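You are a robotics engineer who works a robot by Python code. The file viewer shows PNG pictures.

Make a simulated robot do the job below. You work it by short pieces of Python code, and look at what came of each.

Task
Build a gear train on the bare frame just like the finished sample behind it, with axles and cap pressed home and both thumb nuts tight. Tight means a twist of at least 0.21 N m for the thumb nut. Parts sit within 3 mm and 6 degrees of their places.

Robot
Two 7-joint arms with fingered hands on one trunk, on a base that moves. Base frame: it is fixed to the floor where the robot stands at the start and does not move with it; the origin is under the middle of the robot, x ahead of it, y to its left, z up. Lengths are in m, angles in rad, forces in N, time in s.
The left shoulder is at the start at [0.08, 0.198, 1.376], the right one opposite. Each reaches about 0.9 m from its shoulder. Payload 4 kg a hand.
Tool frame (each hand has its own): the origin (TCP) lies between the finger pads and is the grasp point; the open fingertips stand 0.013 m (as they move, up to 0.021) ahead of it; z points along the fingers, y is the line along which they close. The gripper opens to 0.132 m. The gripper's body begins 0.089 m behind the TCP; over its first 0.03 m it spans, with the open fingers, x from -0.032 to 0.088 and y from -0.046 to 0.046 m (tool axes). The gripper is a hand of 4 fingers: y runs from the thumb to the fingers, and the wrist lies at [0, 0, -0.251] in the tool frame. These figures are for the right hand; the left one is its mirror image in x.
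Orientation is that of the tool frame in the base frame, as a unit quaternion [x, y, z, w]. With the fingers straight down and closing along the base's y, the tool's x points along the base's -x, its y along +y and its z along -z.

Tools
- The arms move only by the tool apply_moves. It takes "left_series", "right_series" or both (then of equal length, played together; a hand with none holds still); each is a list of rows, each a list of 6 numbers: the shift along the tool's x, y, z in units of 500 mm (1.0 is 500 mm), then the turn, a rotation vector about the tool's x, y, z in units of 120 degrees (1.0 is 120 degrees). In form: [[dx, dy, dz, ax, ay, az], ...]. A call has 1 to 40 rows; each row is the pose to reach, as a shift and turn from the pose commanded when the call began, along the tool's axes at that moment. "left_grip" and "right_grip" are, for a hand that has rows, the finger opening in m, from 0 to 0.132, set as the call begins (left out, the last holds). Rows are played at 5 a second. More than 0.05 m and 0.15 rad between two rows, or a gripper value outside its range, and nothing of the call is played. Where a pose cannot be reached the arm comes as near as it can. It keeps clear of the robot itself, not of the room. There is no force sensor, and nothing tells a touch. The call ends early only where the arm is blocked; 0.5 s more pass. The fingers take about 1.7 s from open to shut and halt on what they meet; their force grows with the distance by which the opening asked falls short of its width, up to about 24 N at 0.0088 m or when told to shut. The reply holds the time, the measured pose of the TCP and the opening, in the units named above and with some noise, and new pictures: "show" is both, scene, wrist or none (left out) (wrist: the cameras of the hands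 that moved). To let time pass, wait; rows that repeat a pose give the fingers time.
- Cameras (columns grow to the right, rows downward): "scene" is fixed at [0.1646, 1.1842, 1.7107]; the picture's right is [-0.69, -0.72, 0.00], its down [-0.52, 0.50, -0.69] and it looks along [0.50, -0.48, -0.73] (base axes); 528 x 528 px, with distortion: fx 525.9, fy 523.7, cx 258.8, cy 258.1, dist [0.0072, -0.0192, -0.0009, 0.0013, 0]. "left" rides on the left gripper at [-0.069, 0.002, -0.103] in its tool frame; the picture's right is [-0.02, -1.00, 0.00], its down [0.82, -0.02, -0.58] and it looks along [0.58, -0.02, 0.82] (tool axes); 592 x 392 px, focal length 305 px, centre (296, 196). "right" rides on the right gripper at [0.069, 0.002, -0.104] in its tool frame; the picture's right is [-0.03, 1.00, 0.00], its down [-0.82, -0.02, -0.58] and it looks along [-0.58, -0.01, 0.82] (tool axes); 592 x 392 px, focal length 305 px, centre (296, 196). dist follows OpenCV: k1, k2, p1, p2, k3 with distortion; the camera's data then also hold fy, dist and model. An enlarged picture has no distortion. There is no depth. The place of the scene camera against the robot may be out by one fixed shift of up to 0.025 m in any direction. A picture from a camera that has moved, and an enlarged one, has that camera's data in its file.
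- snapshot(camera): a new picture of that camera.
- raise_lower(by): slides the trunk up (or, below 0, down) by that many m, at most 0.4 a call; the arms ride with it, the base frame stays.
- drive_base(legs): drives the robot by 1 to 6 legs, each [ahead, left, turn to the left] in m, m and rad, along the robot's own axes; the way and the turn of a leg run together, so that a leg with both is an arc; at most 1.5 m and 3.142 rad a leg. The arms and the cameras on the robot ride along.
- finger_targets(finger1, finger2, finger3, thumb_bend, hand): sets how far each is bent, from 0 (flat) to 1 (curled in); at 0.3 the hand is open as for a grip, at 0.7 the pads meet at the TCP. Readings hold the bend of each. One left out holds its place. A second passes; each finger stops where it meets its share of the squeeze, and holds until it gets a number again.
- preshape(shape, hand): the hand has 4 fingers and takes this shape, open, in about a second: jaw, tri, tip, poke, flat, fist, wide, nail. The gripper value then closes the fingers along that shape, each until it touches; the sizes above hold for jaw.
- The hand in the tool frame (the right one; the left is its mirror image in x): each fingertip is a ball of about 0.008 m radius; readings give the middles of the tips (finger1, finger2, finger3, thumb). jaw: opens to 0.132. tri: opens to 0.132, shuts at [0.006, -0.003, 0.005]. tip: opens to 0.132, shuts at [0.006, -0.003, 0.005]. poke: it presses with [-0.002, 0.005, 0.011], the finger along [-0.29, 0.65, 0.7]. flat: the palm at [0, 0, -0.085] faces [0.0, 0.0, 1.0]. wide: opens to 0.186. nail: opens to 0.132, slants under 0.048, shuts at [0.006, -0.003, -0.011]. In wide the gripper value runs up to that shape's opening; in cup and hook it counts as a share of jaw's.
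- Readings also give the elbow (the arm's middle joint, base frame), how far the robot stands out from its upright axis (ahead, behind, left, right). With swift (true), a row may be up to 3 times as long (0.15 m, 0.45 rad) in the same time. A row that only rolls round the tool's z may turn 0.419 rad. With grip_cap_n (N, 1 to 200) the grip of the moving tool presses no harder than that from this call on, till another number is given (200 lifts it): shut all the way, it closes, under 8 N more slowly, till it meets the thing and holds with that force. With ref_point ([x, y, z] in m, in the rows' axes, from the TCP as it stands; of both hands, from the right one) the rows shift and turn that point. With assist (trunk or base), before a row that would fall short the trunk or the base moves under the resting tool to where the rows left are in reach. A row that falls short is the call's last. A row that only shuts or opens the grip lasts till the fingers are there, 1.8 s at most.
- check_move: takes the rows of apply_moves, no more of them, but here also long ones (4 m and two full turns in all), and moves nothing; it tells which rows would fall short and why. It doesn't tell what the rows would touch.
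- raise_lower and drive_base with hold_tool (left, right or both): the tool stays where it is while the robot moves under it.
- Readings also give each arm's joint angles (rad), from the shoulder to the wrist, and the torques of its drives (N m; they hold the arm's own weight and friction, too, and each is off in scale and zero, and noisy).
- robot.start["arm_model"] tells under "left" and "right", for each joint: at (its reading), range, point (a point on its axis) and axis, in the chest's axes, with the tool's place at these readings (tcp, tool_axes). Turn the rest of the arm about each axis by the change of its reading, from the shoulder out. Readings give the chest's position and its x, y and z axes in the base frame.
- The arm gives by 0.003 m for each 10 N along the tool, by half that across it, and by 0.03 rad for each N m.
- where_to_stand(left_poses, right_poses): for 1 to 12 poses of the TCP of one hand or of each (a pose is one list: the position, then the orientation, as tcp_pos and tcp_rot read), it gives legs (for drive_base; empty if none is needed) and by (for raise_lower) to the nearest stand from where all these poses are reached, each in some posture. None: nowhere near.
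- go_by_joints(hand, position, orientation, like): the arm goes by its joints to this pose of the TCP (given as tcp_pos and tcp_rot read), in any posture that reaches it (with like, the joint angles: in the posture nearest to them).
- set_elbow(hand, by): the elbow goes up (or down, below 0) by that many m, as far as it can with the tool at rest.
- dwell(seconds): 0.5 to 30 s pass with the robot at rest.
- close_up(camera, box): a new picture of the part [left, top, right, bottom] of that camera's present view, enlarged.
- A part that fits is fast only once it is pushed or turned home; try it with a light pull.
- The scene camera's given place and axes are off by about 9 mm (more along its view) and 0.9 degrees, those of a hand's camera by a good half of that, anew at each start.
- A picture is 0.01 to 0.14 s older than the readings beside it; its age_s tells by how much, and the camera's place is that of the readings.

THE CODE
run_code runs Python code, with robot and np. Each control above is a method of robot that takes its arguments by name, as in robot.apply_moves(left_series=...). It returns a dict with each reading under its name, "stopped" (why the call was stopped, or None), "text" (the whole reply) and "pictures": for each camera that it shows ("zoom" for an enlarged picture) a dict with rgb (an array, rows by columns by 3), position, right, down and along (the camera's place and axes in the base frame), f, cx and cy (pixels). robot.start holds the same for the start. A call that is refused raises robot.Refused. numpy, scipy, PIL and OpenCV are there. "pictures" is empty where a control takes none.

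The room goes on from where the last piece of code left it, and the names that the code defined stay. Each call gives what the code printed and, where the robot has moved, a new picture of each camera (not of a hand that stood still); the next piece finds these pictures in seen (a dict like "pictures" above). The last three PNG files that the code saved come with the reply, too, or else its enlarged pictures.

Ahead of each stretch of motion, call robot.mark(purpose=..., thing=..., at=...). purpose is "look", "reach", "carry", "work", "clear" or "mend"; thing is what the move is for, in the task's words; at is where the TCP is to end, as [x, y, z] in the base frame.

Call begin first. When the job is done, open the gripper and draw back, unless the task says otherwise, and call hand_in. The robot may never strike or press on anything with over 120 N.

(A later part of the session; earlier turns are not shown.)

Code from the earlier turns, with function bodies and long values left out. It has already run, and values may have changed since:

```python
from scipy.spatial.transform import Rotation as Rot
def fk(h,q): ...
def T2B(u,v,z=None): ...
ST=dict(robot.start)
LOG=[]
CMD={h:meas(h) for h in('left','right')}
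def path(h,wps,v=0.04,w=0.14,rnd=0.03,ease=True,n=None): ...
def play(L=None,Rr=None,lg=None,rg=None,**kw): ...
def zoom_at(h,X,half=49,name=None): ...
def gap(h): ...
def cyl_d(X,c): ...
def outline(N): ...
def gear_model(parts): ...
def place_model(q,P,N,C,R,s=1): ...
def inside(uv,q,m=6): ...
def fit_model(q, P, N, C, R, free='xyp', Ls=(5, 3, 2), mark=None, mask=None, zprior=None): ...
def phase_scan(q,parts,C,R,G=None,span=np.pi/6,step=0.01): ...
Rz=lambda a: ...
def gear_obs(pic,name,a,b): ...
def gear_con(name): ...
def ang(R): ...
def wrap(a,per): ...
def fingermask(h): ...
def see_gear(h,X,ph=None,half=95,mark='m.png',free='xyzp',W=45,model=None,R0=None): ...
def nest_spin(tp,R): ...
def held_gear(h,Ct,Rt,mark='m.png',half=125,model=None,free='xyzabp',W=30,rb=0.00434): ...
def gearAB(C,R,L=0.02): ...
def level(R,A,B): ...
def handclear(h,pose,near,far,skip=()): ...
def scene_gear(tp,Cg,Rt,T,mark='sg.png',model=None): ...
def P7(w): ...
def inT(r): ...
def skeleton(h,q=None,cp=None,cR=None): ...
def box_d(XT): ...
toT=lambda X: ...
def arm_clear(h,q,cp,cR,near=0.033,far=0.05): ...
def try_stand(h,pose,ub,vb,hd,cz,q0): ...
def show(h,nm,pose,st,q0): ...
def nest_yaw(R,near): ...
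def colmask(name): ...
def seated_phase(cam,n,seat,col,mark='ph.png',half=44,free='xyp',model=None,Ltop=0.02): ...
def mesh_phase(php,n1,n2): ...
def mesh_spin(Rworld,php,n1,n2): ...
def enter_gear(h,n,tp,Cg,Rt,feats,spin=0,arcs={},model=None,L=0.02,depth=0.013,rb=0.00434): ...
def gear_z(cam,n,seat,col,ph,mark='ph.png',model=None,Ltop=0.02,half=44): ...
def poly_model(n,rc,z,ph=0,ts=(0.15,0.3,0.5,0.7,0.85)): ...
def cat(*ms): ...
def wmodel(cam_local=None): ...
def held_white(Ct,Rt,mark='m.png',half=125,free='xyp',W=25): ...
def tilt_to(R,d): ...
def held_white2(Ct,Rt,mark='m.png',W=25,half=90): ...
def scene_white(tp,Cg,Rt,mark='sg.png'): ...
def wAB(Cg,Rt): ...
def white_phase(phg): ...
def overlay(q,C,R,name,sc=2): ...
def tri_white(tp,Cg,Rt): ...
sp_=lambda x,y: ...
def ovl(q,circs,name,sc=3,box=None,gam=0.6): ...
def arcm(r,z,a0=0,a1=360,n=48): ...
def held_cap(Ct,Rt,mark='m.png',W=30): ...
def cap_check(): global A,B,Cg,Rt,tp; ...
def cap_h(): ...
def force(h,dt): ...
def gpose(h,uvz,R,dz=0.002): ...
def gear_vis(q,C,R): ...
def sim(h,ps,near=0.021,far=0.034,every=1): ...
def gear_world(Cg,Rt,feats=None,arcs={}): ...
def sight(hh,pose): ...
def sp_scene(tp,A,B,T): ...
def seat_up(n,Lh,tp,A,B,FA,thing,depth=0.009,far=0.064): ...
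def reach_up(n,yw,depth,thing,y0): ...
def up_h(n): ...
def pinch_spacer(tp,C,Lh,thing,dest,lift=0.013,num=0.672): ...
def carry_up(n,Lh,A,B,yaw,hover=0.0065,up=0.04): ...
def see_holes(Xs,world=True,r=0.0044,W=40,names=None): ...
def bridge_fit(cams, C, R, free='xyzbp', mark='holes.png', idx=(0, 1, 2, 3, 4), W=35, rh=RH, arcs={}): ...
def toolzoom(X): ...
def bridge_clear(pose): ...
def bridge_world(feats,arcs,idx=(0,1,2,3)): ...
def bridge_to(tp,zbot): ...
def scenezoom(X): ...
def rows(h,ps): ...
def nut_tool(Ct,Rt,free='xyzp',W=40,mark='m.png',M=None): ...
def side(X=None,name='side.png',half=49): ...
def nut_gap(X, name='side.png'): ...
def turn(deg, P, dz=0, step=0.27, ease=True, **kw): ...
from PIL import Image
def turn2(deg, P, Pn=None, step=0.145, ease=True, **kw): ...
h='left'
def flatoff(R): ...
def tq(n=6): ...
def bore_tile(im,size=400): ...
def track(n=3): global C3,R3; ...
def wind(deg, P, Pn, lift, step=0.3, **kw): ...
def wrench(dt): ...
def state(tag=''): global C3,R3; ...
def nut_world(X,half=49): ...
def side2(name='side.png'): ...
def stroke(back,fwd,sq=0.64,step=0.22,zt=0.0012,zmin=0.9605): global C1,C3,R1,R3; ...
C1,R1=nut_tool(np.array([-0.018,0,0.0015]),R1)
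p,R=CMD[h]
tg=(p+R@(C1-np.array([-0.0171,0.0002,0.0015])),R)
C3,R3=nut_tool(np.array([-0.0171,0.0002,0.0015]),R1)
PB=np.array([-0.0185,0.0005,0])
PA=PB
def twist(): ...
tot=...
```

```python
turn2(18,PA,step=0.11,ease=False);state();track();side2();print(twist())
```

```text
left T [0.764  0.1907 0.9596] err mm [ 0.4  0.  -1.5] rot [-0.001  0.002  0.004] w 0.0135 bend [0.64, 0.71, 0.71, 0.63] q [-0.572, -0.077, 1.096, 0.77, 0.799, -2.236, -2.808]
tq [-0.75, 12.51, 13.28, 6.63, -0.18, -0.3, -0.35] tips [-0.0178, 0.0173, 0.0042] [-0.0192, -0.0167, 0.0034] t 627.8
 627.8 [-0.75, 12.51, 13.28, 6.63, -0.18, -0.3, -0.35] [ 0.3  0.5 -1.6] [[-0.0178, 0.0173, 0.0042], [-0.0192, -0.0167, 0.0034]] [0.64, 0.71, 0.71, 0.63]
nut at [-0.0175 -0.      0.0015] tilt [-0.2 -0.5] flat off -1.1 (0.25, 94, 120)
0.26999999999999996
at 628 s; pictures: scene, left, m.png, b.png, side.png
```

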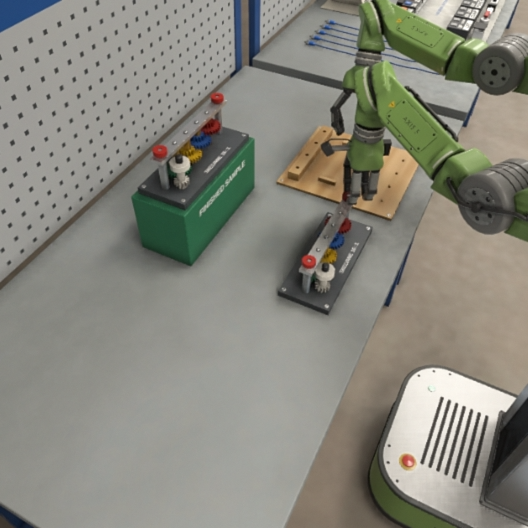

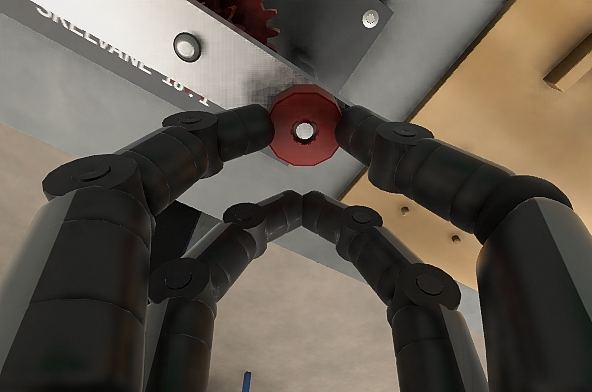

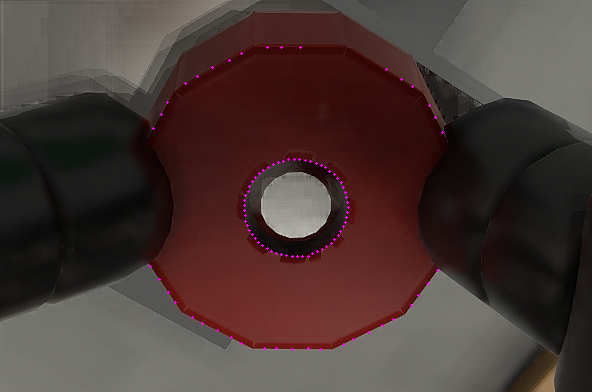

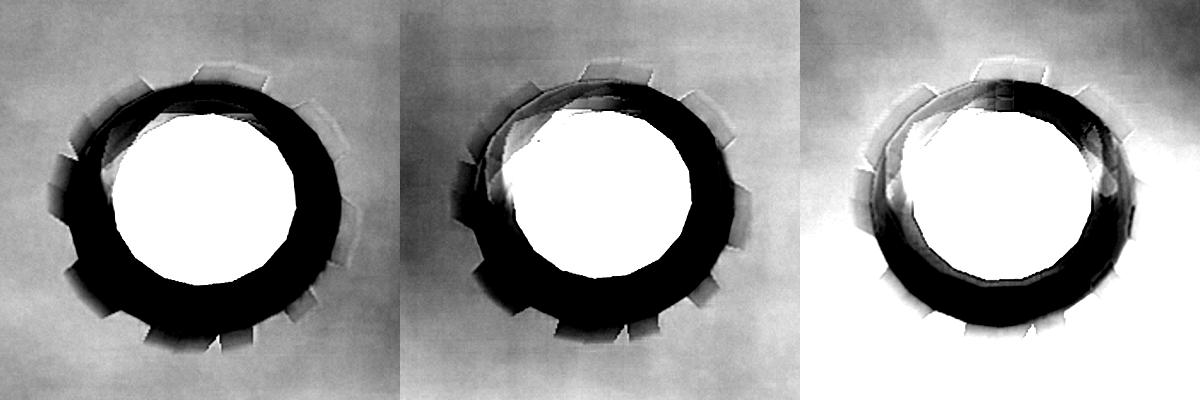

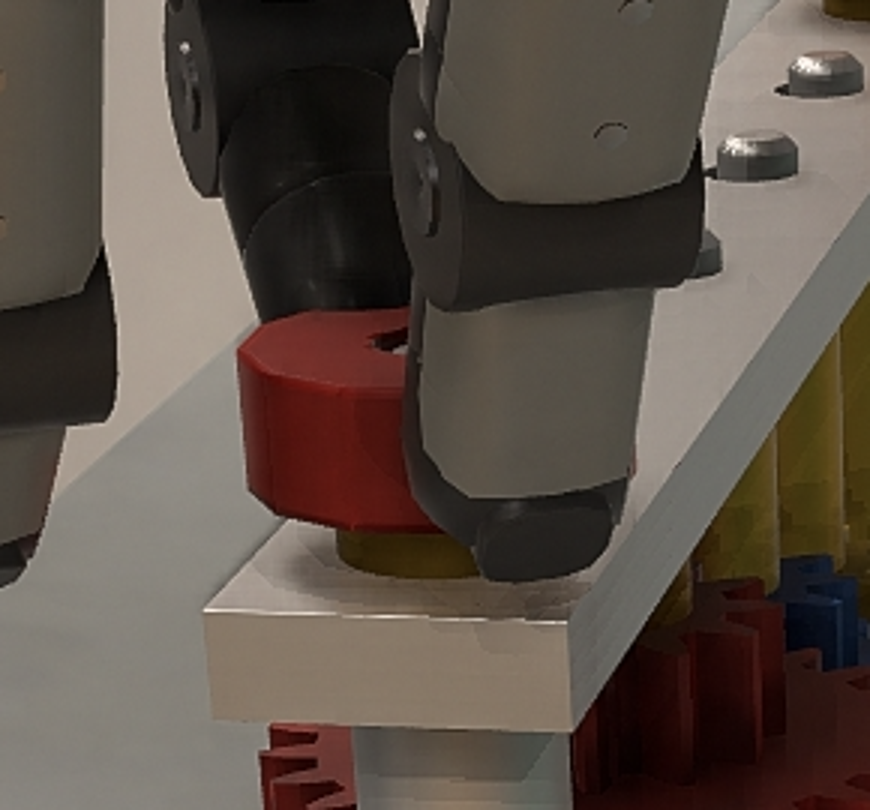

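```python
print(ST["left joints allow a turn about the tool's z of"])
rw=[[0,0,0,0,0,float(x/120)] for x in (5,10)]
t=robot.check_move(left_series=rw,ref_point=[float(x) for x in PA])['text'];print(t[:60])
if 'every row' in t:
    turn2(10,PA,step=0.1,ease=False);state();track();print(twist())
def wrench6(l,l0,P):
    q=np.array(l['left_joint angles']);P0,R0,_=fk(h,q);J=[]
    for i in range(7):
        d=q.copy();d[i]+=1e-4;P1,R1_,_=fk(h,d)
        J.append(np.r_[R0.T@((P1+R1_@P)-(P0+R0@P))/1e-4,Rot.from_matrix(R0.T@R1_).as_rotvec()/1e-4])
    J=np.array(J);dt=np.array(l['left_joint torques'])-np.array(l0['left_joint torques']);sg=np.array([.4,.7,.6,.4,.12,.12,.03])
    A=np.vstack([J/sg[:,None],np.diag([0,0,0,1/0.05,1/0.05,0])]);b=np.r_[dt/sg,np.zeros(6)]
    x=np.linalg.lstsq(A,b,rcond=None)[0];return x.round(2),np.sqrt(np.diag(np.linalg.inv(A.T@A))).round(3)
for i,l in enumerate(LOG):
    if 545<l['time']<552: print(i,l['time'],l['left_joint torques'],l['left_grip_width'])
iL=[i for i,l in enumerate(LOG) if l['time']==549.7][0]
print('left nut',wrench6(LOG[iL],LOG[iL+1],np.array([-0.0245,0.0012,0.005])))
```

```text
[0.349, -5.934]
every row is in reach
left fingertips at the last pose, as n
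left T [0.7632 0.1933 0.9603] err mm [ 1.1 -0.4 -0.8] rot [ 0.001 -0.002  0.01 ] w 0.0135 bend [0.64, 0.71, 0.71, 0.63] q [-0.571, -0.084, 1.08, 0.803, 0.81, -2.253, -2.974]
tq [-1.03, 12.84, 13.47, 6.4, -0.26, -0.37, -0.39] tips [-0.0178, 0.0173, 0.0042] [-0.0192, -0.0167, 0.0034] t 628.7
 628.7 [-1.03, 12.84, 13.47, 6.4, -0.26, -0.37, -0.39] [ 0.7  0.2 -1.9] [[-0.0178, 0.0173, 0.0042], [-0.0192, -0.0167, 0.0034]] [0.64, 0.71, 0.71, 0.63]
nut at [-0.0179  0.      0.0016] tilt [-0.2 -0.5] flat off -3.1 (0.25, 100, 120)
0.31
311 546.3 [-0.7, 9.5, 13.8, 6.57, -0.08, 0.15, -0.14] 0.0133
312 547.1 [-1.16, 8.41, 13.37, 5.96, 0.17, 0.09, -0.28] 0.0132
313 548.2 [-1.58, 8.66, 13.34, 6.27, 0.52, 0.05, -0.29] 0.0132
314 549.7 [-3.05, 5.81, 10.22, 3.6, 1.85, -1.28, -0.45] 0.0126
315 551.2 [-0.39, 10.03, 12.44, 5.45, -0.19, 0.17, -0.07] 0.0433
left nut (array([-15.38,  -1.18,  -4.97,  -0.01,  -0.01,   0.33]), array([0.781, 0.449, 1.029, 0.049, 0.05 , 0.033]))
at 629 s; pictures: scene, left, m.png, b.png
```

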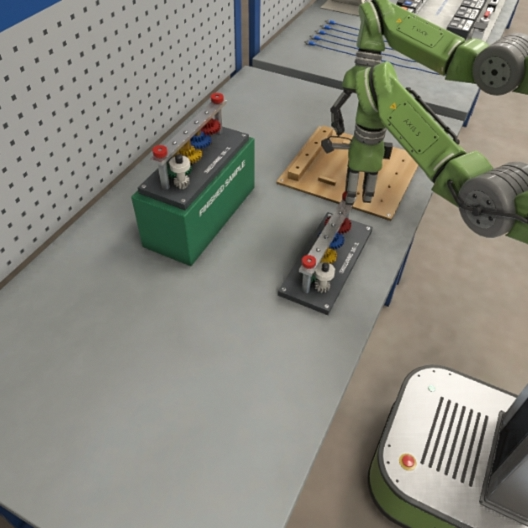

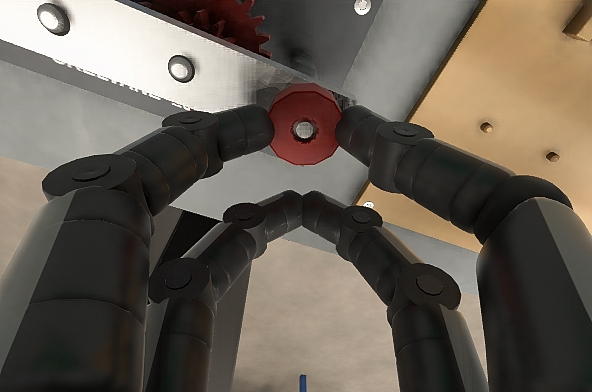

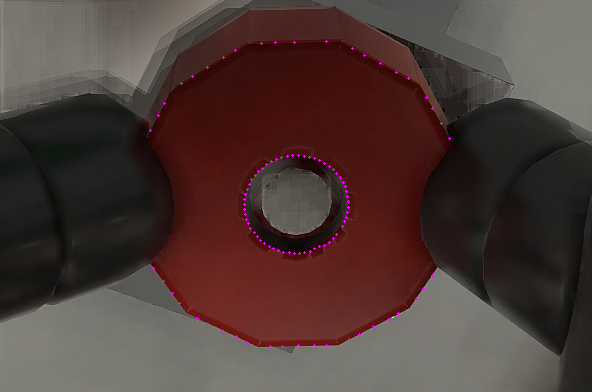

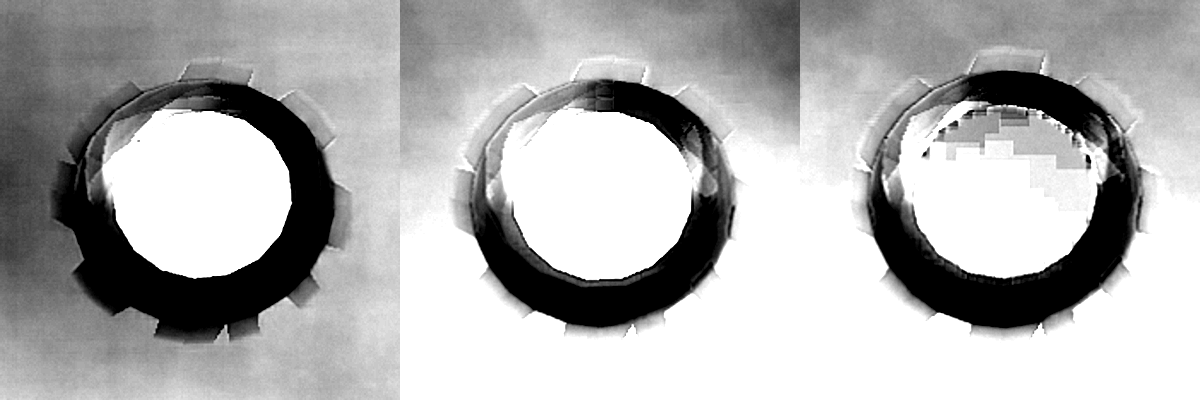

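```python
lT=LOG[-1]
p,R=CMD[h];dest=(p+T2B(0.0,0.0,0.12)-T2B(0,0,0),R@Rz(np.radians(-20)))
robot.mark(purpose='clear',thing='thumb nut',at=[float(x) for x in dest[0]])
play(L=[CMD[h]],lg=0.044);print(ST['left_fingertips'])
print('right nut',wrench6(lT,LOG[-1],np.array([-0.0188,0.0004,0.005])))
C1,R1=nut_tool(C3,R3)
assert gap(h)>0.05
ps=path(h,[(p+[0,0,0.02],R),dest],v=0.025,rnd=0.0)
t=robot.check_move(left_series=rows(h,ps))['text'];print(t[:80]);assert 'every row' in t
play(L=ps)
```

```text
left T [0.7615 0.1942 0.9622] err mm [-0.6  0.6  1.1] rot [ 0.003 -0.001 -0.001] w 0.0449 bend [0.56, 0.57, 0.57, 0.56] q [-0.572, -0.084, 1.082, 0.803, 0.81, -2.257, -2.978]
[[-0.0178, 0.0315, 0.0051], [0.0178, 0.0285, 0.0055], [0.0187, -0.0299, 0.0061], [-0.0187, -0.0312, 0.005]]
right nut (array([ 0.91,  1.61, -3.49, -0.01, -0.01,  0.32]), array([0.808, 0.66 , 1.033, 0.05 , 0.049, 0.031]))
nut at [-0.0182 -0.0003  0.0029] tilt [-0.2 -0.5] flat off -4.2 (0.27, 110, 120)
every row is in reach
left fingertips at the last pose, as now bent (base frame)
left T [0.7617 0.1945 1.0823] err mm [-0.4  0.9  1.2] rot [ 0.006 -0.003 -0.001] w 0.0447 bend [0.57, 0.57, 0.57, 0.56] q [-0.571, -0.089, 1.515, 0.538, 1.033, -2.569, -2.405]
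at 632 s; pictures: scene, left, m.png
```

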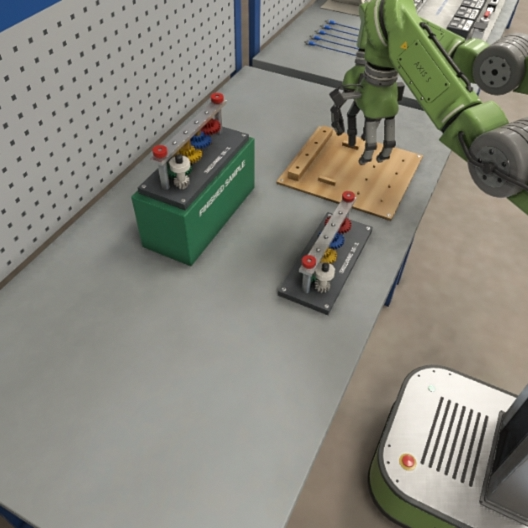

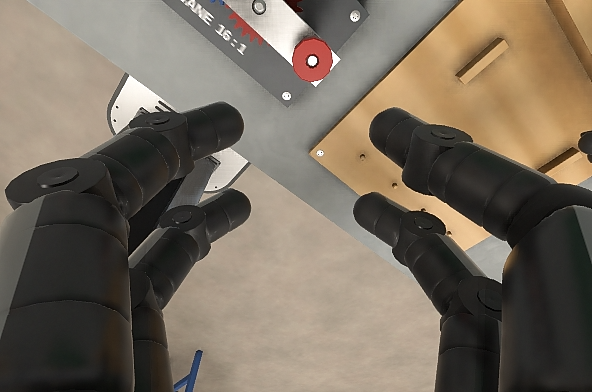

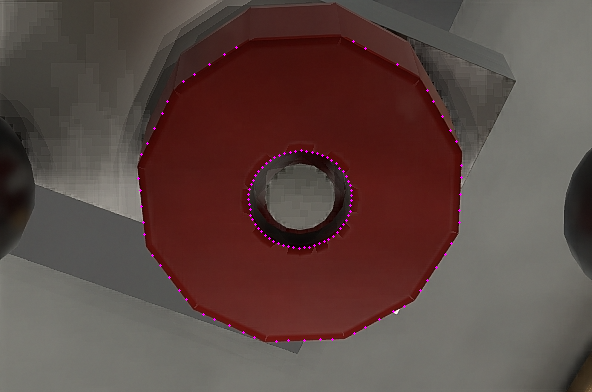

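```python
a=robot.close_up(camera='scene',box=[262,178,392,318])['pictures']['zoom']['rgb']
b=robot.close_up(camera='scene',box=[125,80,262,220])['pictures']['zoom']['rgb']
H=min(a.shape[0],b.shape[0]);im=np.hstack([a[:H],b[:H]]);im=(255*(im/255.)**0.8).astype(np.uint8)
Image.fromarray(im).resize((int(im.shape[1]*1.5),int(H*1.5)),Image.BICUBIC).save('final1.png')
z=zoom_at('right',T2B(0.775,0.26,0.915),75);Image.fromarray(z['rgb'][::-1,::-1]).resize((1184,784),Image.BICUBIC).save('final2.png')
c=robot.snapshot(camera='scene')['pictures']['scene']['rgb'];s0=robot.start['pictures']['scene']['rgb']
Image.fromarray(np.hstack([s0,c])).save('final3.png')
```

```text
at 632 s; pictures: final1.png, final2.png, final3.png
```

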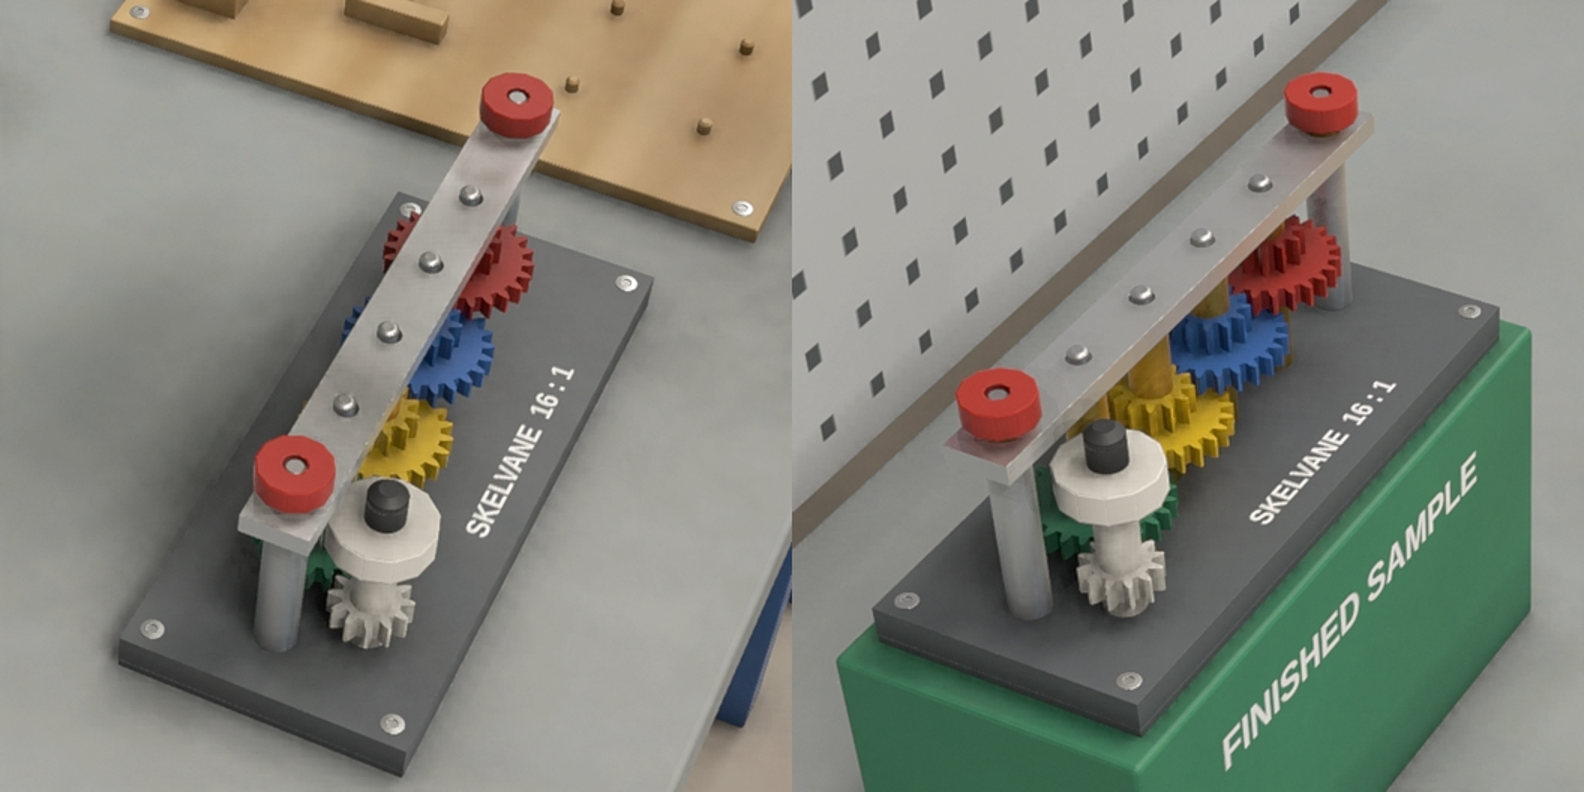

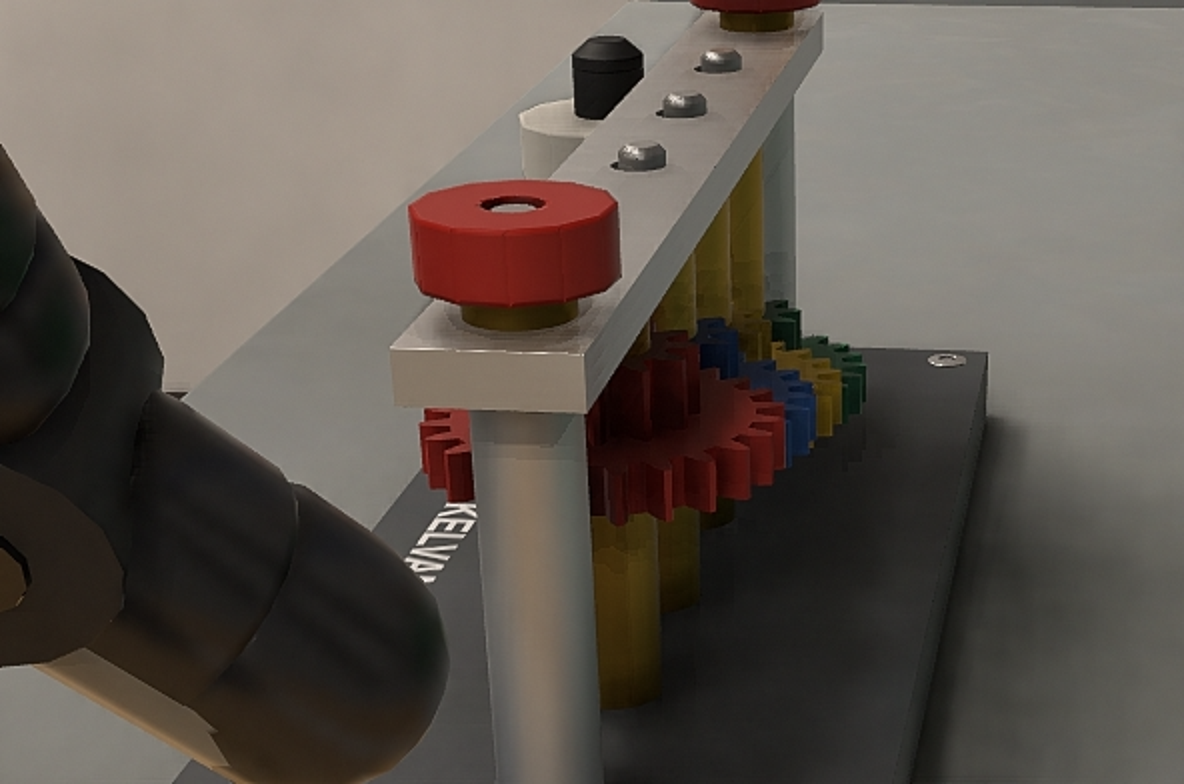

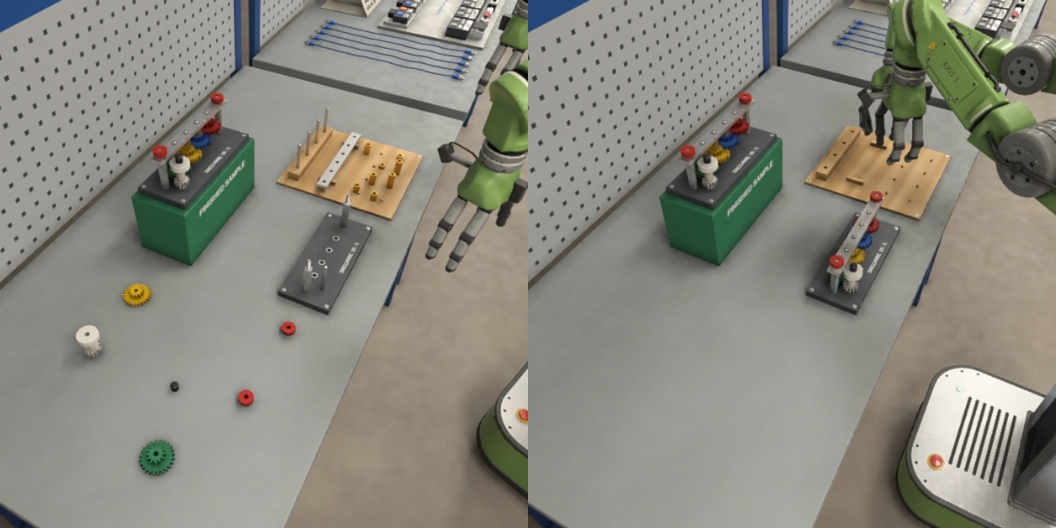

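Request:
hand_in()

```text
Handed in.
```

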